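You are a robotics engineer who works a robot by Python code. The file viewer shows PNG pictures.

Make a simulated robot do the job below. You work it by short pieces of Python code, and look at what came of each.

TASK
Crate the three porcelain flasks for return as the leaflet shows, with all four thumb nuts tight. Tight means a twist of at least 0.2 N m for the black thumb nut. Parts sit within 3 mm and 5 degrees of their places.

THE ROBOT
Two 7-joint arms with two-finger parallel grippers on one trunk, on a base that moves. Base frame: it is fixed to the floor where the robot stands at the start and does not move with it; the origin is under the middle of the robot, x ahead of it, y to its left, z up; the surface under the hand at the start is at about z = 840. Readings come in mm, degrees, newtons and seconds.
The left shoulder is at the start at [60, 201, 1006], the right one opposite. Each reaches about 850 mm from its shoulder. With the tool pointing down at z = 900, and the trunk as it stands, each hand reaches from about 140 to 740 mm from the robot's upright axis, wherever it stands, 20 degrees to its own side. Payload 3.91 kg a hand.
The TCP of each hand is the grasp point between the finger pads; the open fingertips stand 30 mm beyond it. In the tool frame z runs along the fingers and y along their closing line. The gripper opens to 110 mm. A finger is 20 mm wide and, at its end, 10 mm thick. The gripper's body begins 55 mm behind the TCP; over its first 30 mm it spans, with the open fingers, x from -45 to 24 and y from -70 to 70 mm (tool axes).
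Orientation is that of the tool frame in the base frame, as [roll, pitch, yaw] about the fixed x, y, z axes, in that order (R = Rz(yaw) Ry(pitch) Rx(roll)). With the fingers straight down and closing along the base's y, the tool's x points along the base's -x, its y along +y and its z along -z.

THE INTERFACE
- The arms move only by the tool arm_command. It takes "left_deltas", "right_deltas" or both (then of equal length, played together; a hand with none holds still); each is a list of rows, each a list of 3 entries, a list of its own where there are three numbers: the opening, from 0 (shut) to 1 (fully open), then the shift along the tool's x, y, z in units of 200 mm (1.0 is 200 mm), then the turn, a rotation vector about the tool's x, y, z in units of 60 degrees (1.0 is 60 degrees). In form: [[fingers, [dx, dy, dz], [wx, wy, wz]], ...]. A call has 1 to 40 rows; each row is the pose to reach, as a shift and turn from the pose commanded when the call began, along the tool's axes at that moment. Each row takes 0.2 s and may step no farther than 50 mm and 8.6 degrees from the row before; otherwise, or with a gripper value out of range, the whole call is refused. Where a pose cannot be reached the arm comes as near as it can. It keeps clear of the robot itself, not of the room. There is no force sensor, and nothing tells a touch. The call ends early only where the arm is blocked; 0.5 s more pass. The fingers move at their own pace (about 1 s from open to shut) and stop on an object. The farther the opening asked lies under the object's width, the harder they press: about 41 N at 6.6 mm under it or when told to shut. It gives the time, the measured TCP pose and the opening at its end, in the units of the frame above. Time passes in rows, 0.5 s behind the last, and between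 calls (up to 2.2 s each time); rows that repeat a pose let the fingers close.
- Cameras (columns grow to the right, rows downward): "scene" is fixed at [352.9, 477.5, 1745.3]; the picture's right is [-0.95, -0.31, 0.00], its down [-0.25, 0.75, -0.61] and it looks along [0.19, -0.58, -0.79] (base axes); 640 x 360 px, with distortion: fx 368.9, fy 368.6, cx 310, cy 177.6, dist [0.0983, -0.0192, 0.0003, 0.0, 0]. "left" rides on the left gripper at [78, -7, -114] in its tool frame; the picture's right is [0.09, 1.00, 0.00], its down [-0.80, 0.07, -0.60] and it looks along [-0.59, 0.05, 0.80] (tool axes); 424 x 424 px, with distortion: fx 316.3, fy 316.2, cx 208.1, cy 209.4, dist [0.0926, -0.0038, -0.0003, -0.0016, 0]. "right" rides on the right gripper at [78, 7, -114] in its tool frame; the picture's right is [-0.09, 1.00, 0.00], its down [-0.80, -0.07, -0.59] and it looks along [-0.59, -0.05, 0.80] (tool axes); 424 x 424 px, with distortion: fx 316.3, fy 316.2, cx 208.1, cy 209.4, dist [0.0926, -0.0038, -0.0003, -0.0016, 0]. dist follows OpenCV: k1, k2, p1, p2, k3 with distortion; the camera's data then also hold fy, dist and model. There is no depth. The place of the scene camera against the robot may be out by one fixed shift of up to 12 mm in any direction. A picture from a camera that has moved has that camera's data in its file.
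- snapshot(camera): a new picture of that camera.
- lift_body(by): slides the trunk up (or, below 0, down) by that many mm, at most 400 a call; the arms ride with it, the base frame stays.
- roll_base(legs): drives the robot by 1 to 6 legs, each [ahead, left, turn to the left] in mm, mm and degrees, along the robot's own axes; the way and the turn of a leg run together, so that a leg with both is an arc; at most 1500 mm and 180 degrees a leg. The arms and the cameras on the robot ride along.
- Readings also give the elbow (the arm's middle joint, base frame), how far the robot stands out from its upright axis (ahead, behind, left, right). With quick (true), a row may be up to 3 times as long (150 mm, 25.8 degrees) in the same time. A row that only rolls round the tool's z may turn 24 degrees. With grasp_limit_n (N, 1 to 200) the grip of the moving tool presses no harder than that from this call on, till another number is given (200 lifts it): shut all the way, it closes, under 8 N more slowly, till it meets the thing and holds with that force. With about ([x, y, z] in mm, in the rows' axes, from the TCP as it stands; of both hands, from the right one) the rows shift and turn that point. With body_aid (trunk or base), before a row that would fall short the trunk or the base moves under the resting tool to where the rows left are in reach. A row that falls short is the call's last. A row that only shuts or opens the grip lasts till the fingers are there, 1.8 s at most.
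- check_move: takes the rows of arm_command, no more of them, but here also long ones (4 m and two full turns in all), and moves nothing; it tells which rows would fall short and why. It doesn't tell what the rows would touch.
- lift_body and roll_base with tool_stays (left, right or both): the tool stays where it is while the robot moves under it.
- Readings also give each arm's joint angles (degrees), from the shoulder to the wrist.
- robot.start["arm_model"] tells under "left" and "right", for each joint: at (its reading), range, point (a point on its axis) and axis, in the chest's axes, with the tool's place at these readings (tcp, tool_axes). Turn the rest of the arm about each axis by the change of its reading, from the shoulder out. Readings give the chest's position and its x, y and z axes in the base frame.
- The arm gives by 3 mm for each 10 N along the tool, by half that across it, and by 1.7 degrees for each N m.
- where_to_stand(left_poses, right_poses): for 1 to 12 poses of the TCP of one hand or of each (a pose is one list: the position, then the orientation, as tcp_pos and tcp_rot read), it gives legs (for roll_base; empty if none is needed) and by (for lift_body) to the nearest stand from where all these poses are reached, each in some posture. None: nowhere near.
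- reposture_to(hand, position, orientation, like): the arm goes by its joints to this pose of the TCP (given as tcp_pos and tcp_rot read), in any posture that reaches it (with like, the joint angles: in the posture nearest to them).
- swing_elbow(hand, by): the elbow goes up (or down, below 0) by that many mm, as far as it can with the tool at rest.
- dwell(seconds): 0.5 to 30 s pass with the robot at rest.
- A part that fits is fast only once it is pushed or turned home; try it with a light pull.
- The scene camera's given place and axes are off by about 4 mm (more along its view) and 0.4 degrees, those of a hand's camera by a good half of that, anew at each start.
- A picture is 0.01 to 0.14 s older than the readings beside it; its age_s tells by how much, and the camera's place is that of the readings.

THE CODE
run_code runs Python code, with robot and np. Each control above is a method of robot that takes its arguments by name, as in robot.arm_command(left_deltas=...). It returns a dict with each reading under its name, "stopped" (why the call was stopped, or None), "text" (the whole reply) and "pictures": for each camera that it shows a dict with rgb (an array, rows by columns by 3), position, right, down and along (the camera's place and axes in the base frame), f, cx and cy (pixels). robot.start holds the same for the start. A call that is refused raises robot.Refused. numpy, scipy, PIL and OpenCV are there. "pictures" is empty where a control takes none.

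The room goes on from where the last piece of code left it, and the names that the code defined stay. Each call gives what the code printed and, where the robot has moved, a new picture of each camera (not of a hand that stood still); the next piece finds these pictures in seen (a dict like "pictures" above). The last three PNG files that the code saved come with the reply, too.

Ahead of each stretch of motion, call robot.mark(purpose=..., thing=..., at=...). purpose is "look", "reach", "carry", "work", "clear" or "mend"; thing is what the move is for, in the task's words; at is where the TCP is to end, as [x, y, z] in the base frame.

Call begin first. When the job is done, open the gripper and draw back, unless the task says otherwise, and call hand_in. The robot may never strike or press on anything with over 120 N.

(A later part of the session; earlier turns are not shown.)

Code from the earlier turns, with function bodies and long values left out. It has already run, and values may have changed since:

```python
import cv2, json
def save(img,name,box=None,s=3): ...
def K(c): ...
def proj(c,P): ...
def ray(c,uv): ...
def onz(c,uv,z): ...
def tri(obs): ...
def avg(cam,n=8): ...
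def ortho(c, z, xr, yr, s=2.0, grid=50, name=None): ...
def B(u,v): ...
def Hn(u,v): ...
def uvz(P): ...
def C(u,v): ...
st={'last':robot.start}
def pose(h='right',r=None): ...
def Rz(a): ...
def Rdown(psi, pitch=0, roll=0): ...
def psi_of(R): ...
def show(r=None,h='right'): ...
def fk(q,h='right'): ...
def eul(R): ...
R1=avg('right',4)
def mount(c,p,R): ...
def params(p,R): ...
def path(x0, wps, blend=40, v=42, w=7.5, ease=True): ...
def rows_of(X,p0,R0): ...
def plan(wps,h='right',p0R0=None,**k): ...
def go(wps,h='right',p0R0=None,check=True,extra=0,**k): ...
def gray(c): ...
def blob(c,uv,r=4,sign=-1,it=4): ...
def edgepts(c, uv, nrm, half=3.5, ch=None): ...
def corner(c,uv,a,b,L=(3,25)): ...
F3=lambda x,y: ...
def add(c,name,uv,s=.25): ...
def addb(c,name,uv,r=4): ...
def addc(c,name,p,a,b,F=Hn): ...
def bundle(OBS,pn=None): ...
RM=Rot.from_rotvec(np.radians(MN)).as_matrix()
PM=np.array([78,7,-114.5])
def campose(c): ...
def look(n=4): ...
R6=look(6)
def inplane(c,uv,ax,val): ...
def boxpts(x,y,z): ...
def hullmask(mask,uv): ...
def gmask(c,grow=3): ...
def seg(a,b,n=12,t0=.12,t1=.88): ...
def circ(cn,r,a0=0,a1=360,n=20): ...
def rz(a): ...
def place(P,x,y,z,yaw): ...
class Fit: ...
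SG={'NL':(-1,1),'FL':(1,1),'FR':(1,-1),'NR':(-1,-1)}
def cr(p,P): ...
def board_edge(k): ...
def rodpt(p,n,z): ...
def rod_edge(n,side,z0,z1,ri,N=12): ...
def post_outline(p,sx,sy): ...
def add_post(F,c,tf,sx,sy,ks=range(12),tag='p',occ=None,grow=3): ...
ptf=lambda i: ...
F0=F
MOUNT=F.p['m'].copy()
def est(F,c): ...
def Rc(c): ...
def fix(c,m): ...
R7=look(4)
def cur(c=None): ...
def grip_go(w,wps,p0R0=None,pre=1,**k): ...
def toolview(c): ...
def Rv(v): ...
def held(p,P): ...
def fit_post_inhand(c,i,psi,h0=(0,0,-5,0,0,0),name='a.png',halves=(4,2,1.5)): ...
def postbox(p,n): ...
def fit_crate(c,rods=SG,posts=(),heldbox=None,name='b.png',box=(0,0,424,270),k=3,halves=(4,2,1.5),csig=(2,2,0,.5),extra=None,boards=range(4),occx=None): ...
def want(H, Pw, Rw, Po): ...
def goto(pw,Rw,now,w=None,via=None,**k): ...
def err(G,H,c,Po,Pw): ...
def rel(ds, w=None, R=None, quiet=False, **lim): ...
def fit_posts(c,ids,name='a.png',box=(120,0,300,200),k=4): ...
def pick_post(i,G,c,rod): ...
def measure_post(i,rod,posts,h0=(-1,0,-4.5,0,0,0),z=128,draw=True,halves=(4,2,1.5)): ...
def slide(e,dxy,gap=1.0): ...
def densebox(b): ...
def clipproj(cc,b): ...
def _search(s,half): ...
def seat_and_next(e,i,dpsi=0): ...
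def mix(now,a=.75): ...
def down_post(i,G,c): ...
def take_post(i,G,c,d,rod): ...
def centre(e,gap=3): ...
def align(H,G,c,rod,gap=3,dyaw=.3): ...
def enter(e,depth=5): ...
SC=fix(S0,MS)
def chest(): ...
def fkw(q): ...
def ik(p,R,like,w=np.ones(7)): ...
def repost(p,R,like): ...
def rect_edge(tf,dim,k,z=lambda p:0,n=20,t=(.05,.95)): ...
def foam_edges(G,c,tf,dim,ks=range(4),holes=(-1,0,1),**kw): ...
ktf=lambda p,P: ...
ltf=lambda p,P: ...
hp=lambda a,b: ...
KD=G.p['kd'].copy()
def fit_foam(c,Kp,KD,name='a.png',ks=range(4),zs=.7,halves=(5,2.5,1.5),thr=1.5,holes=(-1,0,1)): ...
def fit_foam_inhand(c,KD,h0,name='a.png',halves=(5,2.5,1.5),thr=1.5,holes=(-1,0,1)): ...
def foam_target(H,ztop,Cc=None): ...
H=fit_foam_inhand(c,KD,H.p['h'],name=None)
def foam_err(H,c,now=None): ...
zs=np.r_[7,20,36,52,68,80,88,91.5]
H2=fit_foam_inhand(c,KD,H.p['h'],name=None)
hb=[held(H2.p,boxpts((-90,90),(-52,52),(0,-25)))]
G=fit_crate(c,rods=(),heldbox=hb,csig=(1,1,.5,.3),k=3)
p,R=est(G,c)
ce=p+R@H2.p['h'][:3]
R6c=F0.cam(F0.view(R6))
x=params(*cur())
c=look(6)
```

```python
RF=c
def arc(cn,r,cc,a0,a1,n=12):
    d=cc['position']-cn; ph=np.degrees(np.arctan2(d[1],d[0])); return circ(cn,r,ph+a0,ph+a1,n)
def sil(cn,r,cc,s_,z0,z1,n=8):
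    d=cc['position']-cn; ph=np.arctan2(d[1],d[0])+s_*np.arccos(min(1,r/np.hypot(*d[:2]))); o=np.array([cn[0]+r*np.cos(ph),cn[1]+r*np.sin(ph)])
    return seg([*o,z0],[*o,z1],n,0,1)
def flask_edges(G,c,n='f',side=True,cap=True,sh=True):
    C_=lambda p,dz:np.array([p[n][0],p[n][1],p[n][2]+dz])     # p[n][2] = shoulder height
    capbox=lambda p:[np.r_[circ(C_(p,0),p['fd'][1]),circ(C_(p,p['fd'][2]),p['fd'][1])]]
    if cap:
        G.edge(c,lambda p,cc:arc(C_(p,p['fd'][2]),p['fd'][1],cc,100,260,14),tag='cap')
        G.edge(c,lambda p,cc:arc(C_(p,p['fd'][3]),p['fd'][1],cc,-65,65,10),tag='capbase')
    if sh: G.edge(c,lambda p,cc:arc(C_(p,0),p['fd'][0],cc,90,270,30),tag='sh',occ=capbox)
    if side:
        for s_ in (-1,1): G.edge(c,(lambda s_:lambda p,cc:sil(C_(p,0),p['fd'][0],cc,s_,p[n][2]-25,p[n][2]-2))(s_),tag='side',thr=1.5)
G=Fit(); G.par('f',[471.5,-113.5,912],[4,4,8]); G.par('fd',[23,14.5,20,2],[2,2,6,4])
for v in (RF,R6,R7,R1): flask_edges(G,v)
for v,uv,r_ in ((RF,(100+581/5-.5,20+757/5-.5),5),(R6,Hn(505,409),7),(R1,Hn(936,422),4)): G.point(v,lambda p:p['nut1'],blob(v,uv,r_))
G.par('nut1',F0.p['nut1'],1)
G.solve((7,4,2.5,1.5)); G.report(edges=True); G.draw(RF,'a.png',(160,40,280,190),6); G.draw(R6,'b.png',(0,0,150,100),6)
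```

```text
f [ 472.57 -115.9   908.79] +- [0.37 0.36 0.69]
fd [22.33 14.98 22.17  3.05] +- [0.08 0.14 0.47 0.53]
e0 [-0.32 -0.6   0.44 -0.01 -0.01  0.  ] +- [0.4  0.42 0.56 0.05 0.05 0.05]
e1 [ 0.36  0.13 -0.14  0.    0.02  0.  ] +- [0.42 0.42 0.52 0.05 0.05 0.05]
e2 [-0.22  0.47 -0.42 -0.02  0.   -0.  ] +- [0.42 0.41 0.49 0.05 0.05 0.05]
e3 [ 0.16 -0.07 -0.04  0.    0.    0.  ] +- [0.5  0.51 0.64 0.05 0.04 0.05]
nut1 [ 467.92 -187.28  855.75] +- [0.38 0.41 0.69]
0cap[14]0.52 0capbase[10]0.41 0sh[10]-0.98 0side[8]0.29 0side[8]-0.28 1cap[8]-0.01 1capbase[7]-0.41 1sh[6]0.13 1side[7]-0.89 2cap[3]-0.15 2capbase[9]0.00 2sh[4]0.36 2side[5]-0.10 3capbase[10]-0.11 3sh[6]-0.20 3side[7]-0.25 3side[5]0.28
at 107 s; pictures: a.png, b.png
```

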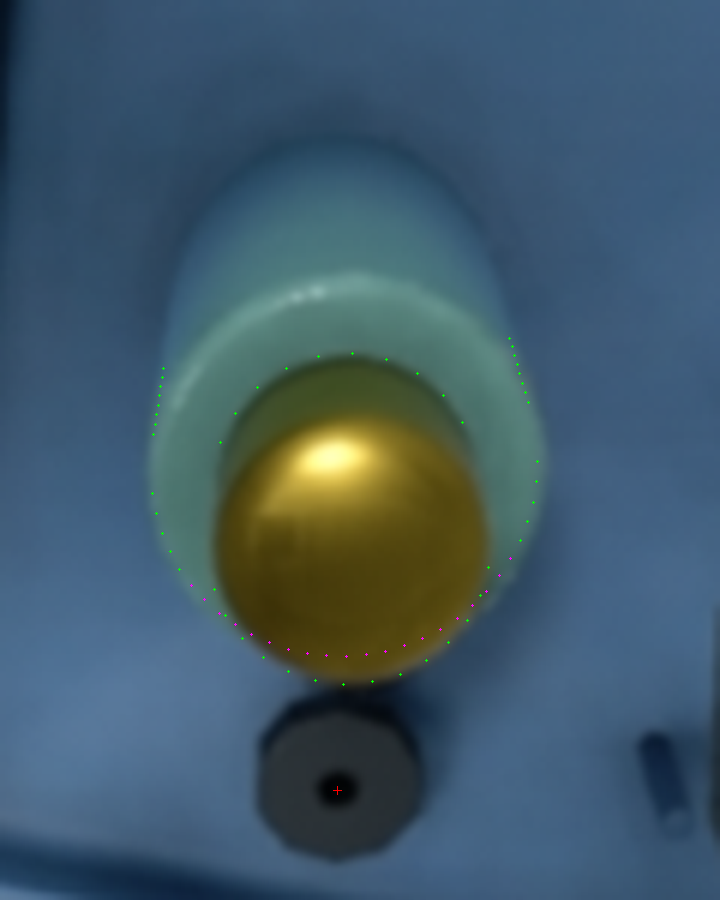

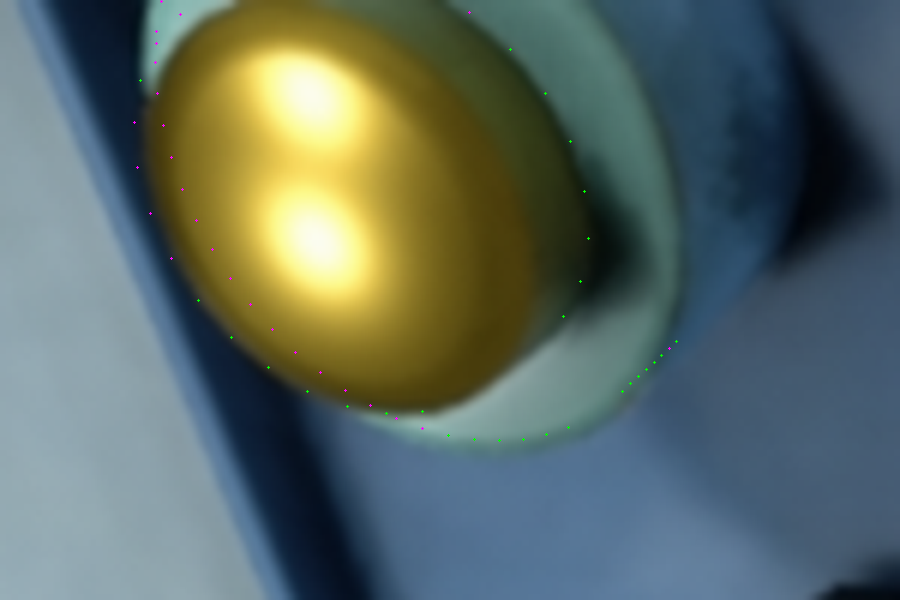

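```python
FD=G.p['fd'].copy(); FD[0]=22.5; fp=G.p['f'].copy(); FZ=fp[2]
def down_flask(fp,now,psi):
    go([[fp[0],fp[1],965,psi,0,0,66],[fp[0],fp[1],912,psi,0,0,62]],p0R0=mix(now,.7),v=25,blend=20)
    c=look(4); G=Fit(); G.par('f',fp,[3,3,.7]); G.par('fd',FD,0); flask_edges(G,c); G.solve((7,4,2.5,1.5)); G.report(edges=True); G.draw(c,'a.png',(130,100,290,260),5)
    p,R=est(G,c); print('in tool',R.T@(G.p['f']-p)); return c,G
robot.mark(purpose='reach',thing='first porcelain flask',at=[float(fp[0]),float(fp[1]),912])
c,G=down_flask(fp,est(G,RF),-90.2)
```

```text
right t 109.1 p [ 472.9 -114.1  910.5] psi -90.00 z-axis [-0.2 -0.1] w 62.3 q [4.8, 22.0, -33.9, 128.9, -11.8, 21.2, 85.7] stopped None chest [76.6, 129.0, 1116.5]
cam-derived [ 473.16 -112.73  910.28  -89.96    0.11   -0.25] read [ 472.9 -114.1  910.5  -90.     0.1   -0.2]
f [ 473.6  -113.16  909.93] +- [0.69 0.71 0.51]
e0 [-0.04 -0.56  1.01 -0.    0.01  0.01] +- [0.68 0.63 0.58 0.05 0.05 0.05]
0cap[1]0.93 0capbase[10]0.09 0sh[12]-0.19 0side[7]0.12 0side[8]-0.28
in tool [-0.28  0.47 -0.8 ]
at 109 s; pictures: scene, right, a.png
```

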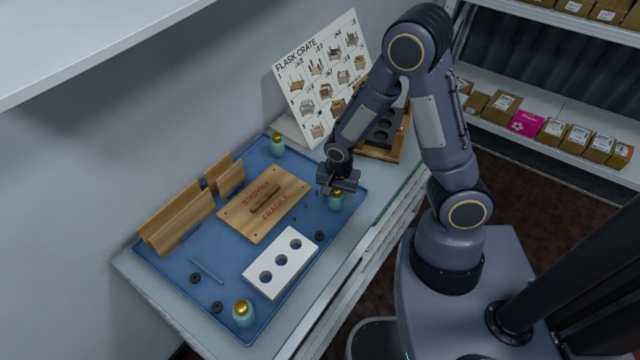

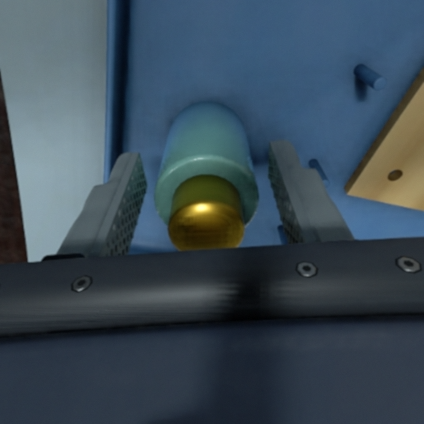

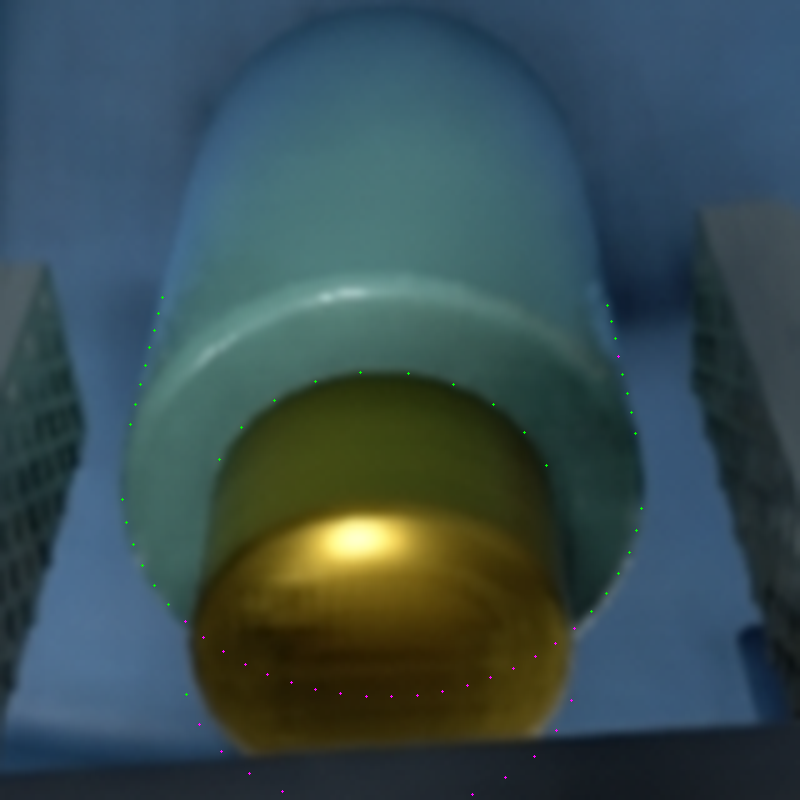

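```python
KC=np.array([401.3,-456.7,890.4,-90.3])    # cradle in the crate
def carry_flask(G,c,j,mid=None):
    p,R=est(G,c); x=params(p,R); t=place([j*58,0,0],*KC); fp=G.p['f']
    robot.mark(purpose='carry',thing='porcelain flask',at=[float(t[0]),float(t[1]),941])
    wps=[[x[0],x[1],1085,x[3],0,0,0]]+(mid or [])+[[t[0],t[1]+8,1085,-90.3,0,0,0],[t[0],t[1],975,-90.3,0,0,0]]
    grip_go(0,wps,p0R0=(p,R),pre=2,blend=[45]+[80]*len(mid or [])+[35],grasp_limit_n=18)
def flask_inhand(c,h0=(0,0,-.8),name='a.png'):
    # tool frame turned upright: x,y as tool, z up
    t={k:c[k] for k in ('f','fy','cx','cy','dist','rgb','w')}; Fm=np.diag([1.,-1,-1]); t['position']=Fm@PM; t['right'],t['down'],t['along']=(Fm@RM).T
    G=Fit(); G.view(t,0,0); G.par('f',Fm@np.array(h0,float),[2,.7,1]); G.par('fd',FD,0); G.par('b',[0,0],[2,1])
    C_=lambda p,dz:p['f']+[0,0,dz]
    G.edge(t,lambda p,cc:arc(C_(p,FD[3]),FD[1],cc,-70,70,14),tag='capbase')
    capbox=lambda p:[np.r_[circ(C_(p,0),FD[1]),circ(C_(p,FD[2]),FD[1])]]
    G.edge(t,lambda p,cc:arc(C_(p,0),FD[0],cc,115,245,20),tag='sh',occ=capbox,grow=0)
    G.edge(t,lambda p,cc:arc(C_(p,-65.5)+[*p['b'],0],FD[0],cc,-60,60,16),tag='foot',thr=1.5)
    G.solve((4,2.5,1.5)); G.report(edges=True)
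    if name: G.draw(t,name,(130,80,290,260),5)
    top=Fm@G.p['f']; foot=Fm@(G.p['f']+[*G.p['b'],-66.5]); return top,foot
def fit_cradle(c,hb,name='b.png',holes=(-1,0,1),occx=(),box=(0,0,424,270),k=3):
    pc,Rc_=campose(c); hbw=[np.array(b)@Rc_.T+pc for b in hb]+list(occx)
    def ex(G,_):
        G.par('K',KC,[2,2,.5,.5]); G.par('kd',KD,0); oc=lambda p:hbw+[postbox(p,n) for n in SG]
        foam_edges(G,c,ktf,'kd',holes=holes,thr=1.5,occ=oc)
    G=fit_crate(c,posts=tuple(SG),heldbox=hb,csig=(1,1,.5,.3),extra=ex,name=name,box=box,k=k,occx=lambda p:list(occx)+[place(boxpts((-90,90),(-52,52),(0,-25)),*KC)]); print('K',G.p['K']); return G
carry_flask(G,c,1)
c=look(6); top,foot=flask_inhand(c); print(top,foot)
hb=[np.r_[circ(top-[0,0,28],16),circ(top,23),circ(foot,23)]]
G=fit_cradle(c,hb); p,R=est(G,c); e=p+R@foot-ktf(G.p,[58,0,0]); print('foot - pocket',e,'top',p+R@top-ktf(G.p,[58,0,0]))
```

```text
right t 115.6 p [ 397.8 -521.   975.5] psi -90.30 z-axis [0.5 0.3] w 45.7 q [56.3, 37.3, -55.7, 73.2, 37.7, 65.7, -0.3] stopped None chest [76.2, 127.1, 1115.6]
cam-derived [ 397.2  -521.01  975.08  -90.26   -0.13    0.38] read [ 397.8 -521.   975.5  -90.3   -0.3    0.5]
f [ 0.38 -0.15  1.26] +- [0.26 0.1  0.39]
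b [-0.38 -0.08] +- [0.19 0.18]
0capbase[14]0.06 0sh[2]-0.07 0foot[16]-0.11
[ 0.38  0.15 -1.26] [ 0.    0.23 65.24]
crate [ 400.88 -456.7   865.12   -0.42] +- [0.57 1.   0.35 0.14]
e0 [ 0.24 -0.08  0.01 -0.    0.01 -0.  ] +- [0.56 0.57 0.48 0.05 0.05 0.05]
0b1[11]0.06 0b3[12]0.04 0e0[9]0.03 0e2[8]0.10 0h0[12]-0.16 0h1[13]-0.30
K [ 401.01 -456.98  890.2   -90.42]
foot - pocket [-2.46 -5.86 19.59] top [-2.99 -5.63 86.09]
at 116 s; pictures: scene, right, a.png, b.png
```

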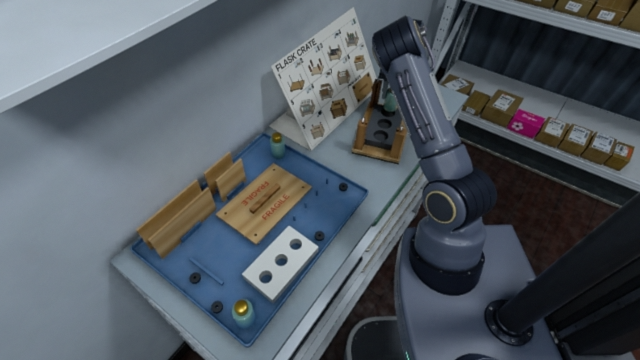

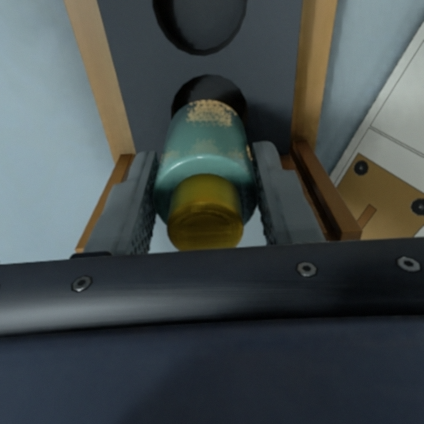

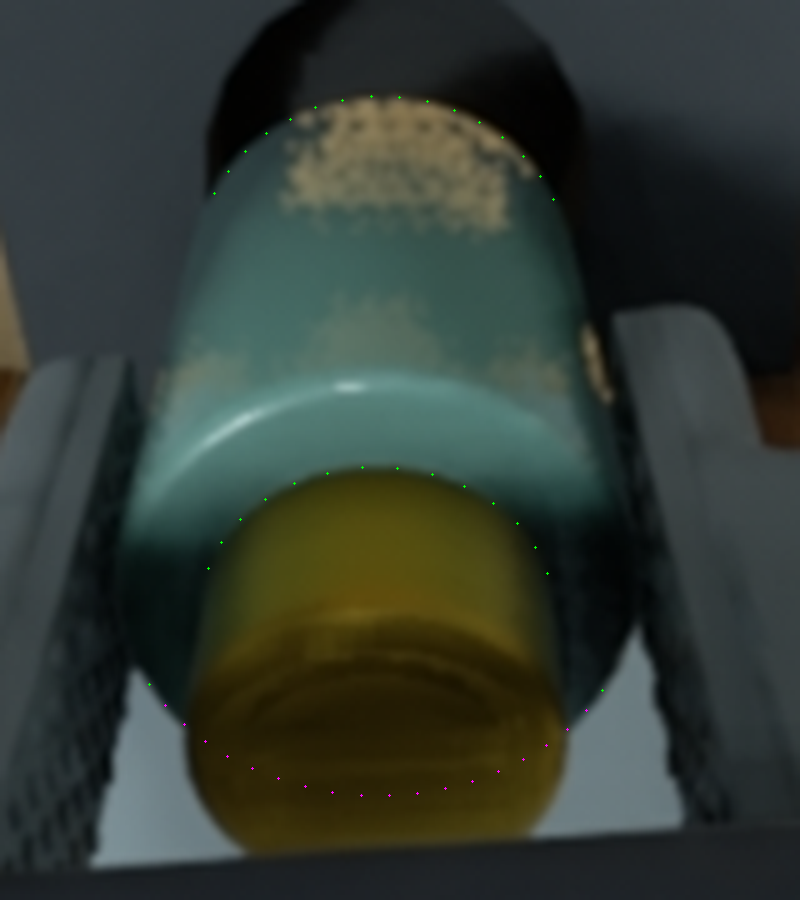

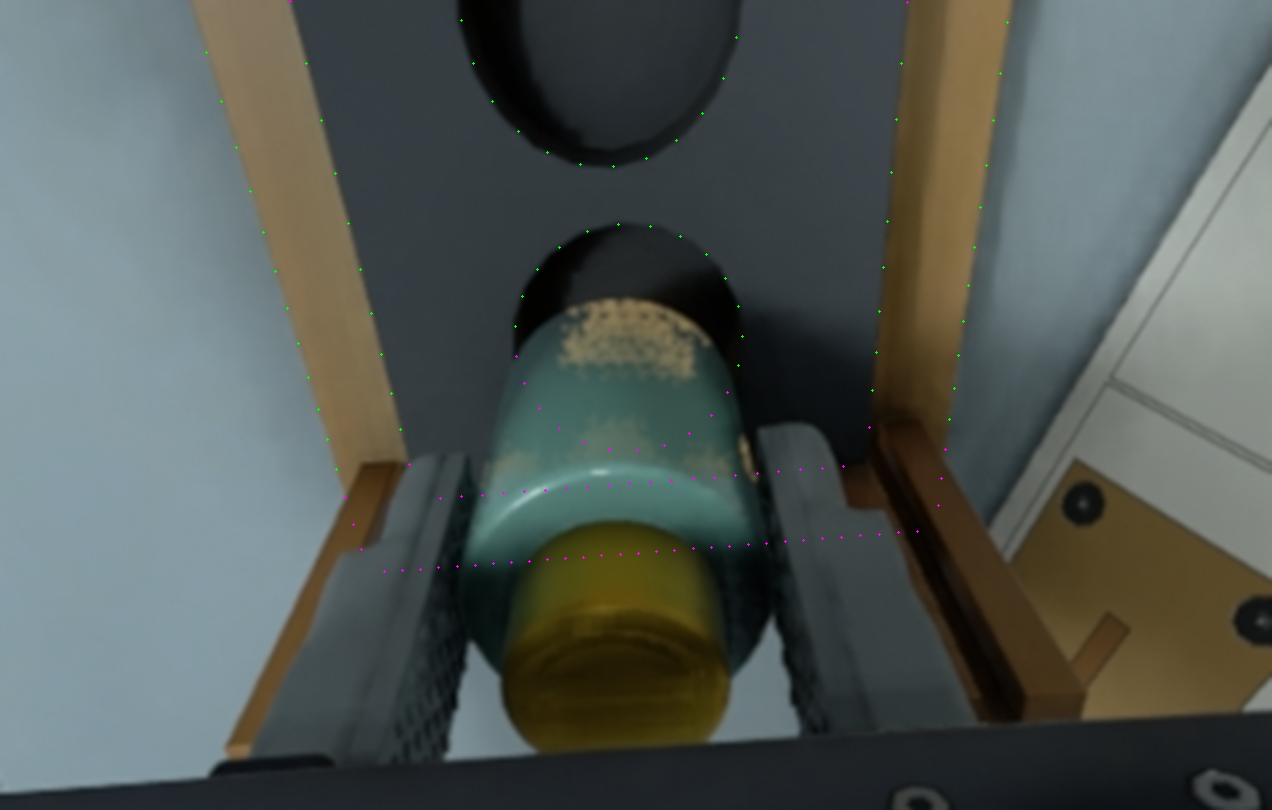

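```python
KC=G.p['K'].copy(); KC[2]=890.3
def flask_meas(j,holes,occx=(),name=None):
    global G,top,foot
    c=look(4); hb=[np.r_[circ(top-[0,0,28],16),circ(top,23),circ(foot,23)]]
    G=fit_cradle(c,hb,name=name,holes=holes,occx=occx); p,R=est(G,c); t=ktf(G.p,[58*j,0,0]); e=p+R@foot-t; print('foot - pocket',e,'top',p+R@top-t); return c,e
dz=-(e[2]-5); rel([[-e[0]*.5,-e[1]*.5,dz*.3],[-e[0]*.9,-e[1]*.9,dz*.7],[-e[0]*.9,-e[1]*.9,dz]])
c,e=flask_meas(1,(-1,0,1))
```

```text
right t 116.5 p [ 401.9 -513.9  960. ] psi -90.30 z-axis [0.5 0.3] w 45.7 q [55.0, 38.7, -56.6, 74.9, 39.6, 64.0, -1.0] stopped None chest [76.3, 127.1, 1115.3]
cam-derived [ 401.67 -512.72  960.51  -90.13   -0.18    0.42] read [ 401.9 -513.9  960.   -90.3   -0.3    0.5]
crate [ 401.13 -456.7   865.1    -0.29] +- [0.57 1.   0.34 0.13]
e0 [ 0.08 -0.07  0.44 -0.01  0.   -0.  ] +- [0.56 0.57 0.48 0.05 0.05 0.05]
0b1[12]0.01 0b3[12]0.03 0e0[9]0.03 0e2[9]0.06 0h0[14]-0.13
K [ 401.17 -455.28  890.3   -90.26]
foot - pocket [1.54 0.54 4.58] top [ 0.96  0.72 71.07]
at 116 s; pictures: scene, right
```

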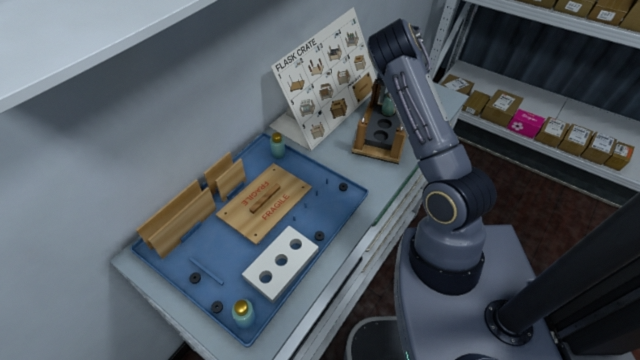

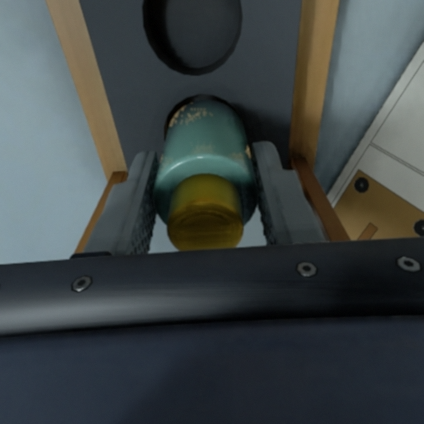

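```python
rel([[-e[0],-e[1],-1],[-e[0],-e[1],-2.5],[-e[0],-e[1],-5],[-e[0],-e[1],-7.5],[-e[0],-e[1],-10.5]])
c,e=flask_meas(1,(0,),name='b.png')
```

```text
right t 117.8 p [ 400.4 -515.1  953.5] psi -90.30 z-axis [0.5 0.3] w 45.7 q [55.8, 39.7, -55.9, 74.9, 40.3, 63.1, -1.5] stopped None chest [76.3, 127.1, 1115.3]
cam-derived [ 400.49 -514.94  950.43  -90.21   -0.17    0.33] read [ 400.4 -515.1  953.5  -90.3   -0.3    0.5]
crate [ 401.23 -456.7   864.99   -0.35] +- [0.57 1.   0.34 0.12]
e0 [ 0.01  0.1  -0.02 -0.01  0.   -0.  ] +- [0.56 0.57 0.47 0.05 0.05 0.05]
0b1[12]0.03 0b3[12]0.00 0e0[9]0.04 0e2[9]0.10 0h0[14]-0.14
K [ 401.3  -456.41  890.17  -90.39]
foot - pocket [ 0.21 -0.45 -4.89] top [-0.26 -0.25 61.61]
at 118 s; pictures: scene, right, b.png
```

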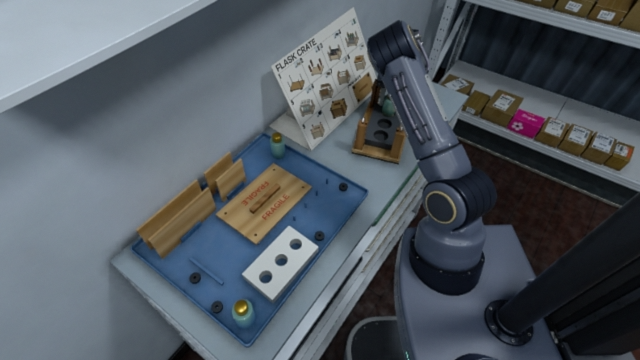

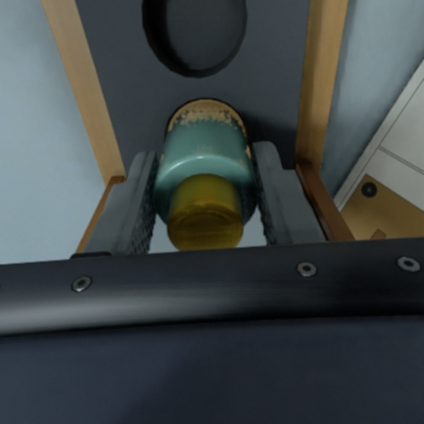

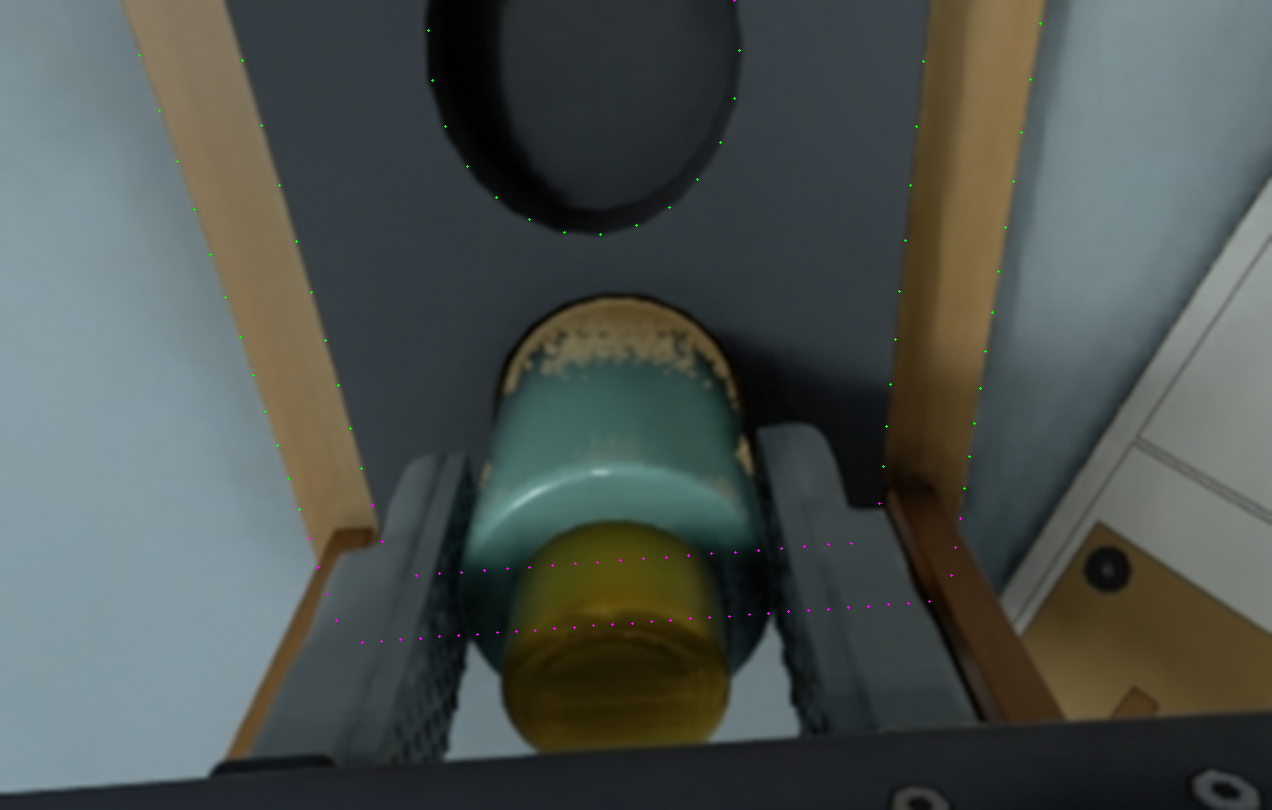

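```python
def flask_down(e):
    dz=-(16.0+e[2]); rel([[-e[0]*.5,-e[1]*.5,dz*.35],[-e[0]*.6,-e[1]*.6,dz*.7],[-e[0]*.6,-e[1]*.6,dz*.9],[-e[0]*.6,-e[1]*.6,dz]])
flask_down(e)
c,e=flask_meas(1,(0,))
print(flask_inhand(c,top,name=None))
x=params(*cur()); fp=np.array([702.,-249,FZ]); print('C',onz(SC,[B(834,137)],931))
WP=[[x[0],x[1],975,x[3],0,0,62],[x[0],x[1]+5,1055,x[3],0,0,62],[470,-310,1055,-95,0,0,70],[640,-215,1040,-108,0,0,70],[fp[0],fp[1],1000,-108,0,0,70]]
st['w']['right']=62; X,rows=plan(WP,p0R0=cur(),blend=[5,25,80,40]); print(robot.check_move(right_deltas=rows)['text']); print(uvz(X[:,:3])[8:].round())
```

```text
right t 119.5 p [ 400.1 -513.6  940.2] psi -90.30 z-axis [0.5 0.3] w 45.7 q [56.2, 40.5, -55.1, 75.5, 40.9, 61.7, -2.0] stopped None chest [76.2, 127.3, 1115.4]
cam-derived [ 399.94 -513.42  940.06  -90.27   -0.22    0.3 ] read [ 400.1 -513.6  940.2  -90.3   -0.3    0.5]
crate [ 401.15 -456.7   864.98   -0.4 ] +- [0.57 1.   0.33 0.12]
e0 [ 0.08 -0.    0.11 -0.01  0.01 -0.  ] +- [0.56 0.57 0.47 0.05 0.05 0.05]
0b1[12]0.01 0b3[13]0.01 0e0[9]0.02 0e2[9]0.07 0h0[15]-0.18
K [ 401.01 -456.42  890.27  -90.51]
foot - pocket [  0.1    1.13 -15.52] top [-0.33  1.27 50.98]
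f [ 0.57 -0.14  1.63] +- [0.24 0.1  0.35]
b [-0.9  -0.42] +- [0.2  0.24]
0capbase[13]0.07 0sh[3]-0.07 0foot[8]0.09
(array([ 0.57,  0.14, -1.63]), array([-0.33,  0.56, 64.87]))
C [[ 702.83 -250.75  931.  ]]
every row is in reach
[[ 569. -125. 1052.]
 [ 591.  -92. 1050.]
 [ 617.  -62. 1047.]
 [ 644.  -33. 1044.]
 [ 674.   -9. 1037.]
 [ 709.   -4. 1021.]
 [ 733.   -9. 1007.]
 [ 745.  -11. 1000.]]
at 120 s; pictures: scene, right
```

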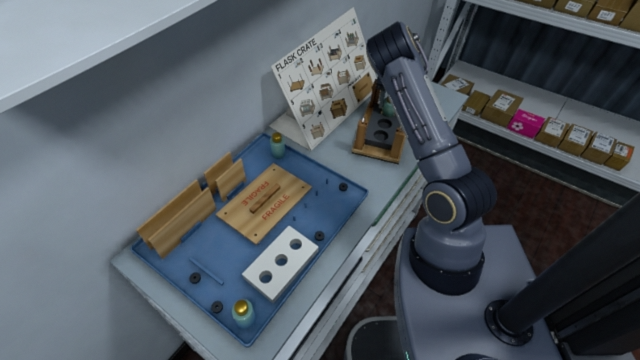

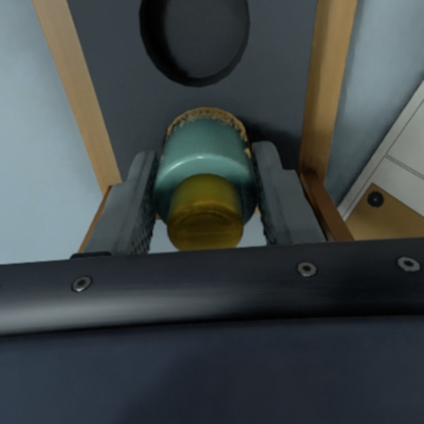

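```python
def release_go(d,w,wps,blend,now=None,**k):
    p,R=now or cur(); x=params(p,R); x0=np.r_[x,st['w']['right']]; x0[:3]+=d; x1=x0.copy(); x1[6]=w
    X=np.r_[[x0,x1] if np.any(d) else [x1],path(x1,[[x0[0]+a[0],x0[1]+a[1],a[2],x[3],x[4],x[5],w] if len(a)==3 else a for a in wps],blend=blend,**k)]
    rows=rows_of(X,p,R); t=robot.check_move(right_deltas=rows)['text']; assert 'every row' in t,t
    st['last']=robot.arm_command(right_deltas=rows); st['cmd']=X[-1]; st['w']['right']=X[-1][6]; show()
robot.mark(purpose='reach',thing='second porcelain flask',at=[float(fp[0]),float(fp[1]),912])
release_go([0,-.9,-.3],62,[[0,0,975],[0,5,1055]]+WP[2:],[5,25,80,40])
def fit_flask(fp,name='a.png'):
    c=look(4); G=Fit(); G.par('f',fp,[5,5,.7]); G.par('fd',FD,0); flask_edges(G,c); G.solve((9,5,2.5,1.5)); G.report(edges=True); G.draw(c,name,(120,40,300,220),4); return c,G
c,G=fit_flask(fp)
```

```text
right t 124.6 p [ 702.6 -250.3  998.9] psi -107.90 z-axis [-0.19  0.06] w 69.5 q [8.9, 50.1, -64.8, 64.5, 34.7, 71.1, 66.5] stopped None chest [75.6, 127.6, 1117.3]
cam-derived [ 701.78 -250.04  998.63 -108.09    0.15   -0.18] read [ 702.6 -250.3  998.9 -107.9   -0.    -0.2]
f [ 705.28 -252.52  908.68] +- [0.73 0.75 0.58]
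e0 [-0.09  0.04 -0.11 -0.    0.    0.  ] +- [0.69 0.65 0.62 0.05 0.05 0.05]
0cap[6]-0.18 0capbase[7]-0.06 0sh[3]1.13 0side[6]-0.24 0side[6]0.02
at 125 s; pictures: scene, right, a.png
```

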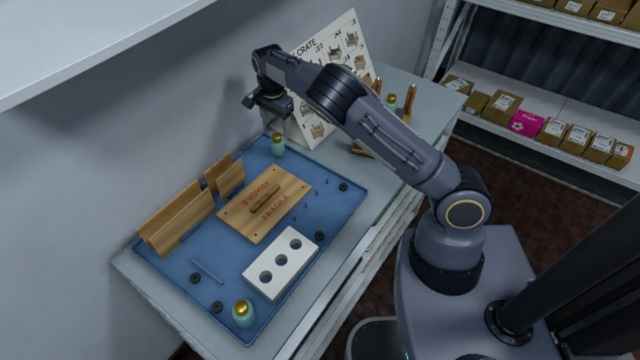

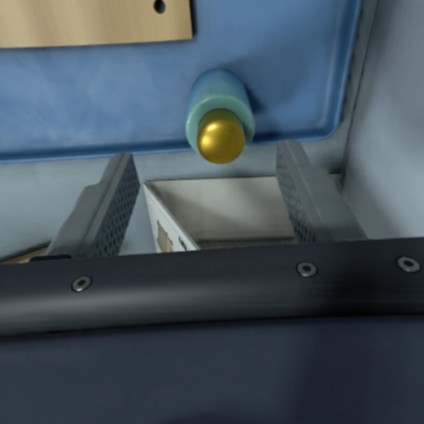

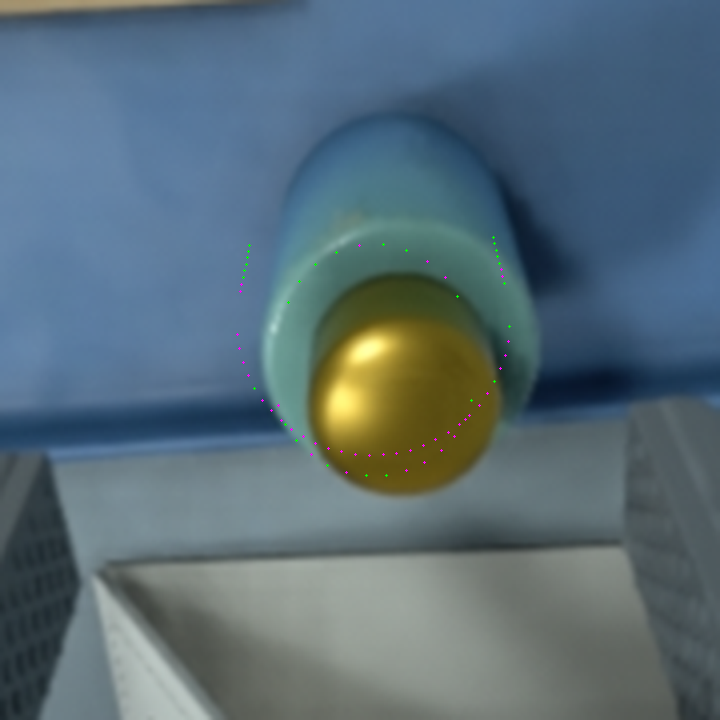

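```python
def cap_init(c,guess):
    im=c['rgb'].astype(float); m=((im[...,0]>im[...,2]*2.0)&(im[...,0]>.95*im[...,1])&(im[...,1]>.6*im[...,0])&(im[...,0]>35))|((im[...,0]>200)&(im[...,1]>190)&(im[...,0]>im[...,2]+15))
    cc=fix(c,MOUNT); u=proj(cc,guess+[0,0,FD[2]])[0]; Y,X=np.mgrid[:424,:424]; m&=np.hypot(X-u[0],Y-u[1])<42
    n,lab,stt,cen=cv2.connectedComponentsWithStats(m.astype(np.uint8)); k=1+stt[1:,4].argmax(); x,y,w,h,_=stt[k]
    P=onz(cc,[(x+w/2-.5,y+h-1)],guess[2]+FD[2])[0]; d=P-cc['position']; d[2]=0; P-=d/np.linalg.norm(d)*FD[1]; P[2]=guess[2]; return P
def fit_flask(c,fp,name='a.png'):
    G=Fit(); G.par('f',cap_init(c,fp),[3,3,.7]); G.par('fd',FD,0); flask_edges(G,c); G.solve((4,2.5,1.5)); G.report(edges=True); G.draw(c,name,(120,40,300,220),3); return G
G=fit_flask(c,fp)
```

```text
f [ 708.41 -258.1   908.88] +- [0.71 0.73 0.55]
e0 [-0.07 -0.12  0.02  0.01 -0.01 -0.01] +- [0.68 0.64 0.6  0.05 0.05 0.05]
0cap[11]0.62 0capbase[10]0.18 0sh[5]-0.62 0side[8]-0.05 0side[8]0.03
at 125 s; pictures: a.png
```

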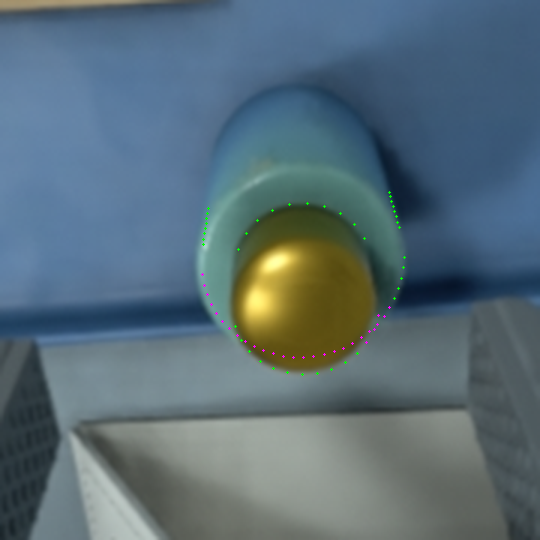

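```python
cc=G.cam(0); wl=uvz(onz(cc,[(372,20),(345,165)],839)); lf=uvz(onz(cc,[(146,182),(330,175)],841)); fp=G.p['f'].copy(); print(wl,lf,uvz(fp))
assert wl[:,0].min()>uvz(fp)[0,0]+85 and lf[:,1].max()<uvz(fp)[0,1]-60
c,G=down_flask(fp,est(G,c),-108)
```

```text
[[866.74  24.32 839.  ]
 [871.09 -92.94 839.  ]] [[ 676.96  -95.96  841.  ]
 [ 858.07 -101.73  841.  ]] [[753.76 -17.35 908.88]]
right t 126.1 p [ 707.9 -256.   912.1] psi -108.00 z-axis [-0.19 -0.25] w 64.5 q [15.0, 57.7, -59.2, 64.5, 38.5, 62.5, 64.6] stopped None chest [75.8, 127.6, 1117.3]
cam-derived [ 707.27 -255.9   910.21 -107.98    0.29   -0.11] read [ 707.9 -256.   912.1 -108.     0.3   -0.1]
f [ 708.3  -256.72  910.05] +- [0.69 0.7  0.51]
e0 [ 0.04 -0.64  0.98  0.01  0.    0.  ] +- [0.68 0.63 0.58 0.05 0.05 0.05]
0cap[2]1.09 0capbase[10]0.04 0sh[12]-0.40 0side[7]0.19 0side[8]-0.24
in tool [-0.41  1.19 -1.02]
at 126 s; pictures: scene, right, a.png
```

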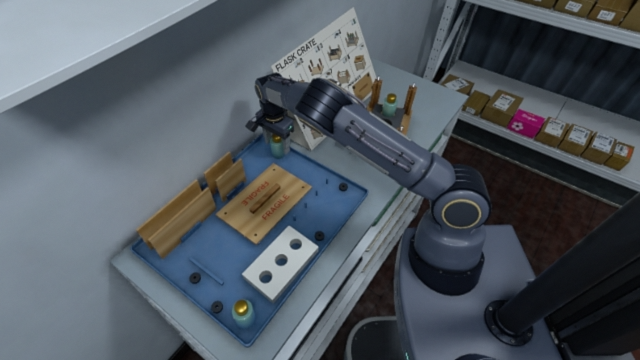

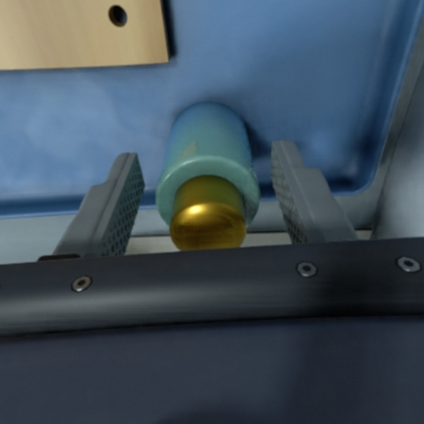

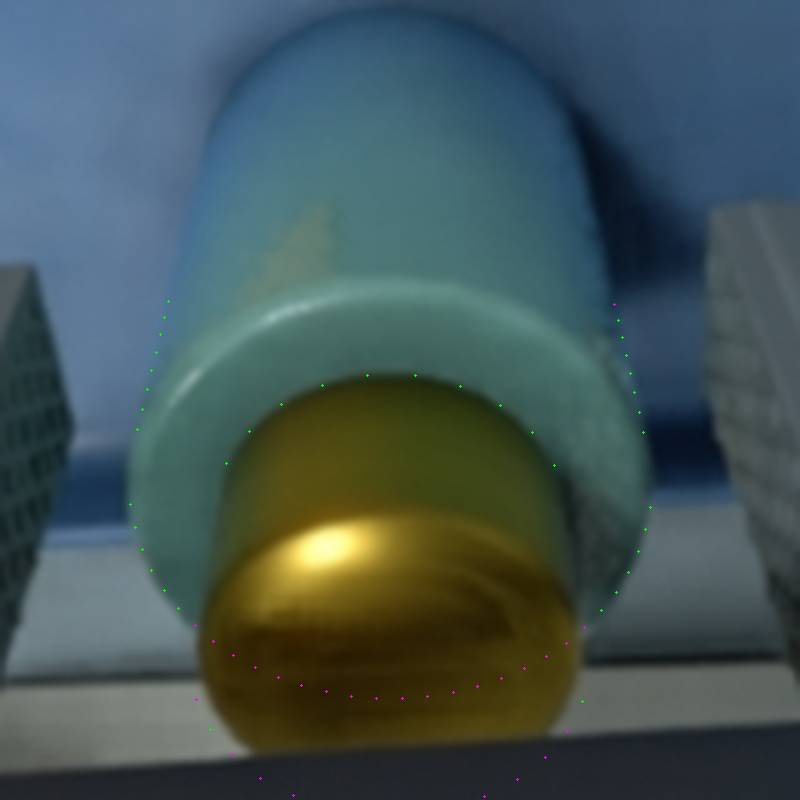

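```python
KC=np.array([401.1,-456.4,890.3,-90.4])
def carry_flask(G,c,j,mid):
    p,R=est(G,c); x=params(p,R); t=place([j*58,0,0],*KC); fp=G.p['f']
    robot.mark(purpose='carry',thing='porcelain flask',at=[float(t[0]),float(t[1]),941])
    d=np.r_[(fp-p)[:2]*.8,0]; st['w']['right']=0; x0=np.r_[x,0]; x0[:3]+=d; x1=x0.copy(); x1[6]=55
    X=np.r_[[x1,x0,x0],path(x0,[[x0[0],x0[1],1060,x[3],0,0,0]]+mid+[[t[0],t[1]+14,1085,-90.3,0,0,0],[t[0]+1,t[1]+4,975,-90.3,0,0,0]],blend=[45]+[80]*len(mid)+[35])]
    rows=rows_of(X,p,R); tx=robot.check_move(right_deltas=rows)['text']; assert 'every row' in tx,tx
    st['last']=robot.arm_command(right_deltas=rows,grasp_limit_n=18); st['cmd']=X[-1]; show()
def flaskbox(j): t=place([j*58,0,0],*KC); return np.r_[circ([t[0],t[1],880],24),circ([t[0],t[1],944],24),circ([t[0],t[1],968],16)]
carry_flask(G,c,0,[[620,-235,1085,-103,0,0,0]])
c=look(4); top,foot=flask_inhand(c,name=None); print(top,foot)
c,e=flask_meas(0,(-1,0),occx=[flaskbox(1)],name='b.png')
```

```text
right t 131.8 p [ 405.7 -451.3  975.3] psi -90.10 z-axis [0.2 0.1] w 45.5 q [41.6, 30.5, -61.2, 89.4, 33.9, 57.3, 2.0] stopped None chest [76.2, 127.4, 1116.3]
cam-derived [ 403.82 -449.73  975.72  -90.23   -0.12    0.11] read [ 405.7 -451.3  975.3  -90.1   -0.1    0.2]
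f [ 0.61 -0.1   0.42] +- [0.49 0.13 0.89]
b [-0.45  0.2 ] +- [0.27 0.21]
0capbase[14]0.04 0foot[16]-0.12
[ 0.61  0.1  -0.42] [ 0.16 -0.1  66.08]
cam-derived [ 403.82 -449.73  975.72  -90.23   -0.12    0.11] read [ 405.7 -451.3  975.3  -90.1   -0.1    0.2]
crate [ 400.91 -456.7   865.13   -0.34] +- [0.57 1.   0.34 0.13]
e0 [ 0.27 -0.14  0.22 -0.01  0.01  0.  ] +- [0.56 0.57 0.48 0.05 0.05 0.05]
0b1[13]0.03 0b3[13]0.03 0e0[10]0.01 0e1[1]0.20 0e2[9]0.00 0h-1[16]-0.18
K [ 400.51 -456.05  890.2   -90.41]
foot - pocket [ 3.64  6.53 19.2 ] top [ 3.7   6.86 85.7 ]
at 132 s; pictures: scene, right, b.png
```

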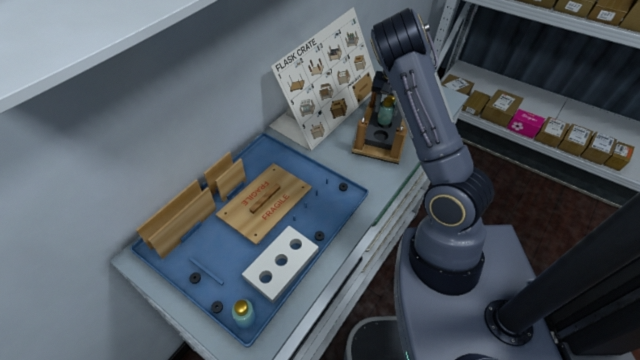

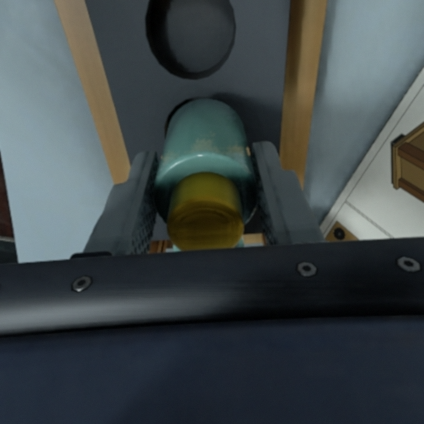

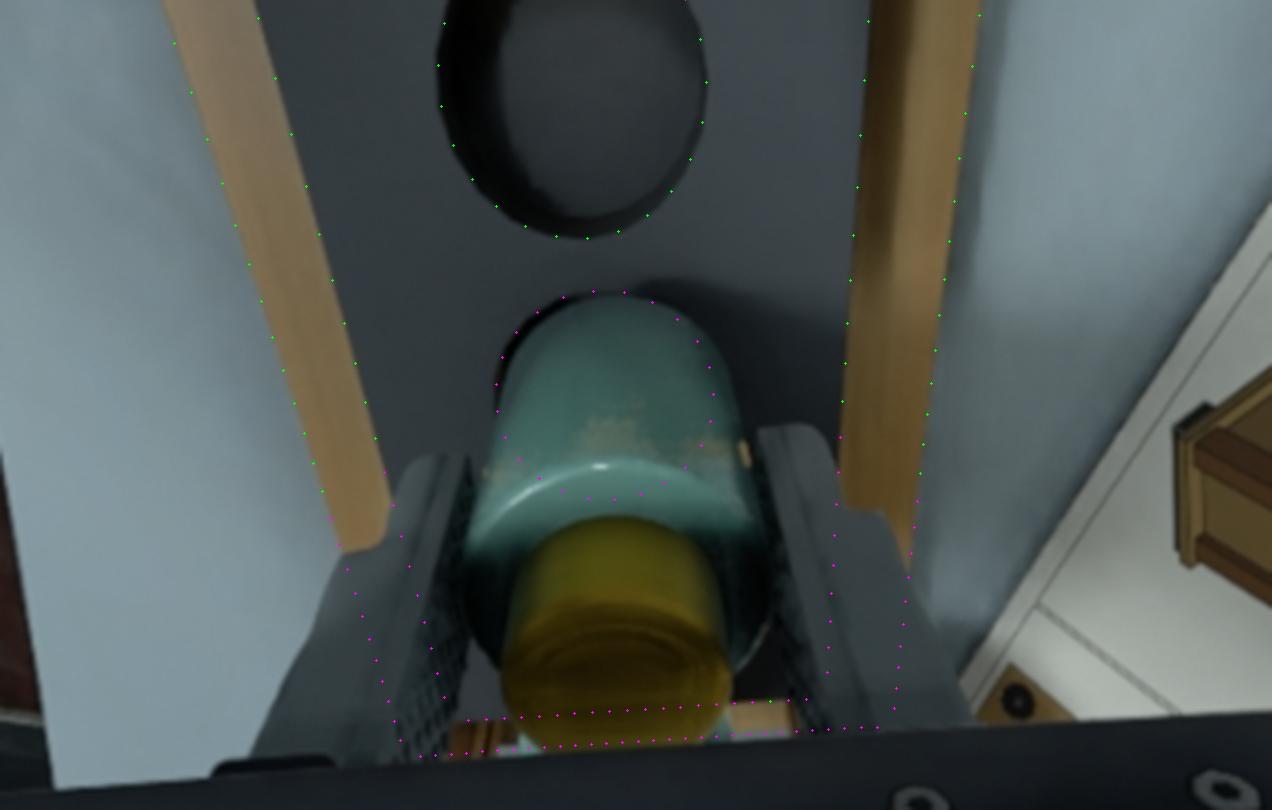

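```python
def flask_in(e,j,holes,occx):
    dz=-(e[2]-5); rel([[-e[0]*.5,-e[1]*.5,dz*.3],[-e[0]*.9,-e[1]*.9,dz*.7],[-e[0]*.9,-e[1]*.9,dz]])
    c,e=flask_meas(j,holes,occx)
    if np.hypot(*e[:2])<2.5 and e[2]>2.5:
        z=e[2]+5.5; rel([[-e[0],-e[1],-a*z] for a in (.08,.22,.45,.72,1)])
        c,e=flask_meas(j,holes,occx,name='b.png')
    return c,e
c,e=flask_in(e,0,(-1,),[flaskbox(1)])
```

```text
right t 132.8 p [ 399.5 -457.6  961. ] psi -90.10 z-axis [0.2 0.1] w 45.5 q [45.0, 32.3, -59.2, 88.8, 35.8, 56.3, 0.0] stopped None chest [76.1, 127.4, 1116.3]
cam-derived [ 398.69 -458.75  960.94  -90.34   -0.1     0.17] read [ 399.5 -457.6  961.   -90.1   -0.1    0.2]
crate [ 401.3  -456.7   864.96   -0.49] +- [0.57 1.   0.34 0.12]
e0 [ 0.01 -0.01 -0.15 -0.01  0.01 -0.01] +- [0.56 0.57 0.47 0.05 0.05 0.05]
0b1[14]-0.02 0b3[13]0.00 0e0[9]0.02 0e2[10]0.05 0h-1[14]-0.19
K [ 400.94 -457.18  890.18  -90.5 ]
foot - pocket [-2.11 -1.22  4.81] top [-2.11 -0.88 71.31]
right t 134.0 p [ 402.4 -459.1  951.4] psi -90.10 z-axis [0.2 0.1] w 45.5 q [45.8, 33.6, -58.1, 88.5, 36.8, 55.4, -0.3] stopped None chest [76.1, 127.4, 1116.3]
cam-derived [ 402.28 -458.7   949.8   -90.07   -0.05    0.29] read [ 402.4 -459.1  951.4  -90.1   -0.1    0.2]
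crate [ 401.55 -456.7   864.78   -0.3 ] +- [0.57 1.   0.34 0.12]
e0 [-0.14  0.36 -0.72 -0.01 -0.   -0.  ] +- [0.56 0.57 0.47 0.05 0.05 0.05]
0b1[14]-0.03 0b3[13]0.00 0e0[10]0.06 0e2[9]0.04 0h-1[14]-0.14
K [ 401.17 -457.63  890.02  -90.34]
foot - pocket [ 1.19 -0.73 -5.49] top [ 1.07 -0.32 61.01]
at 134 s; pictures: scene, right, b.png
```

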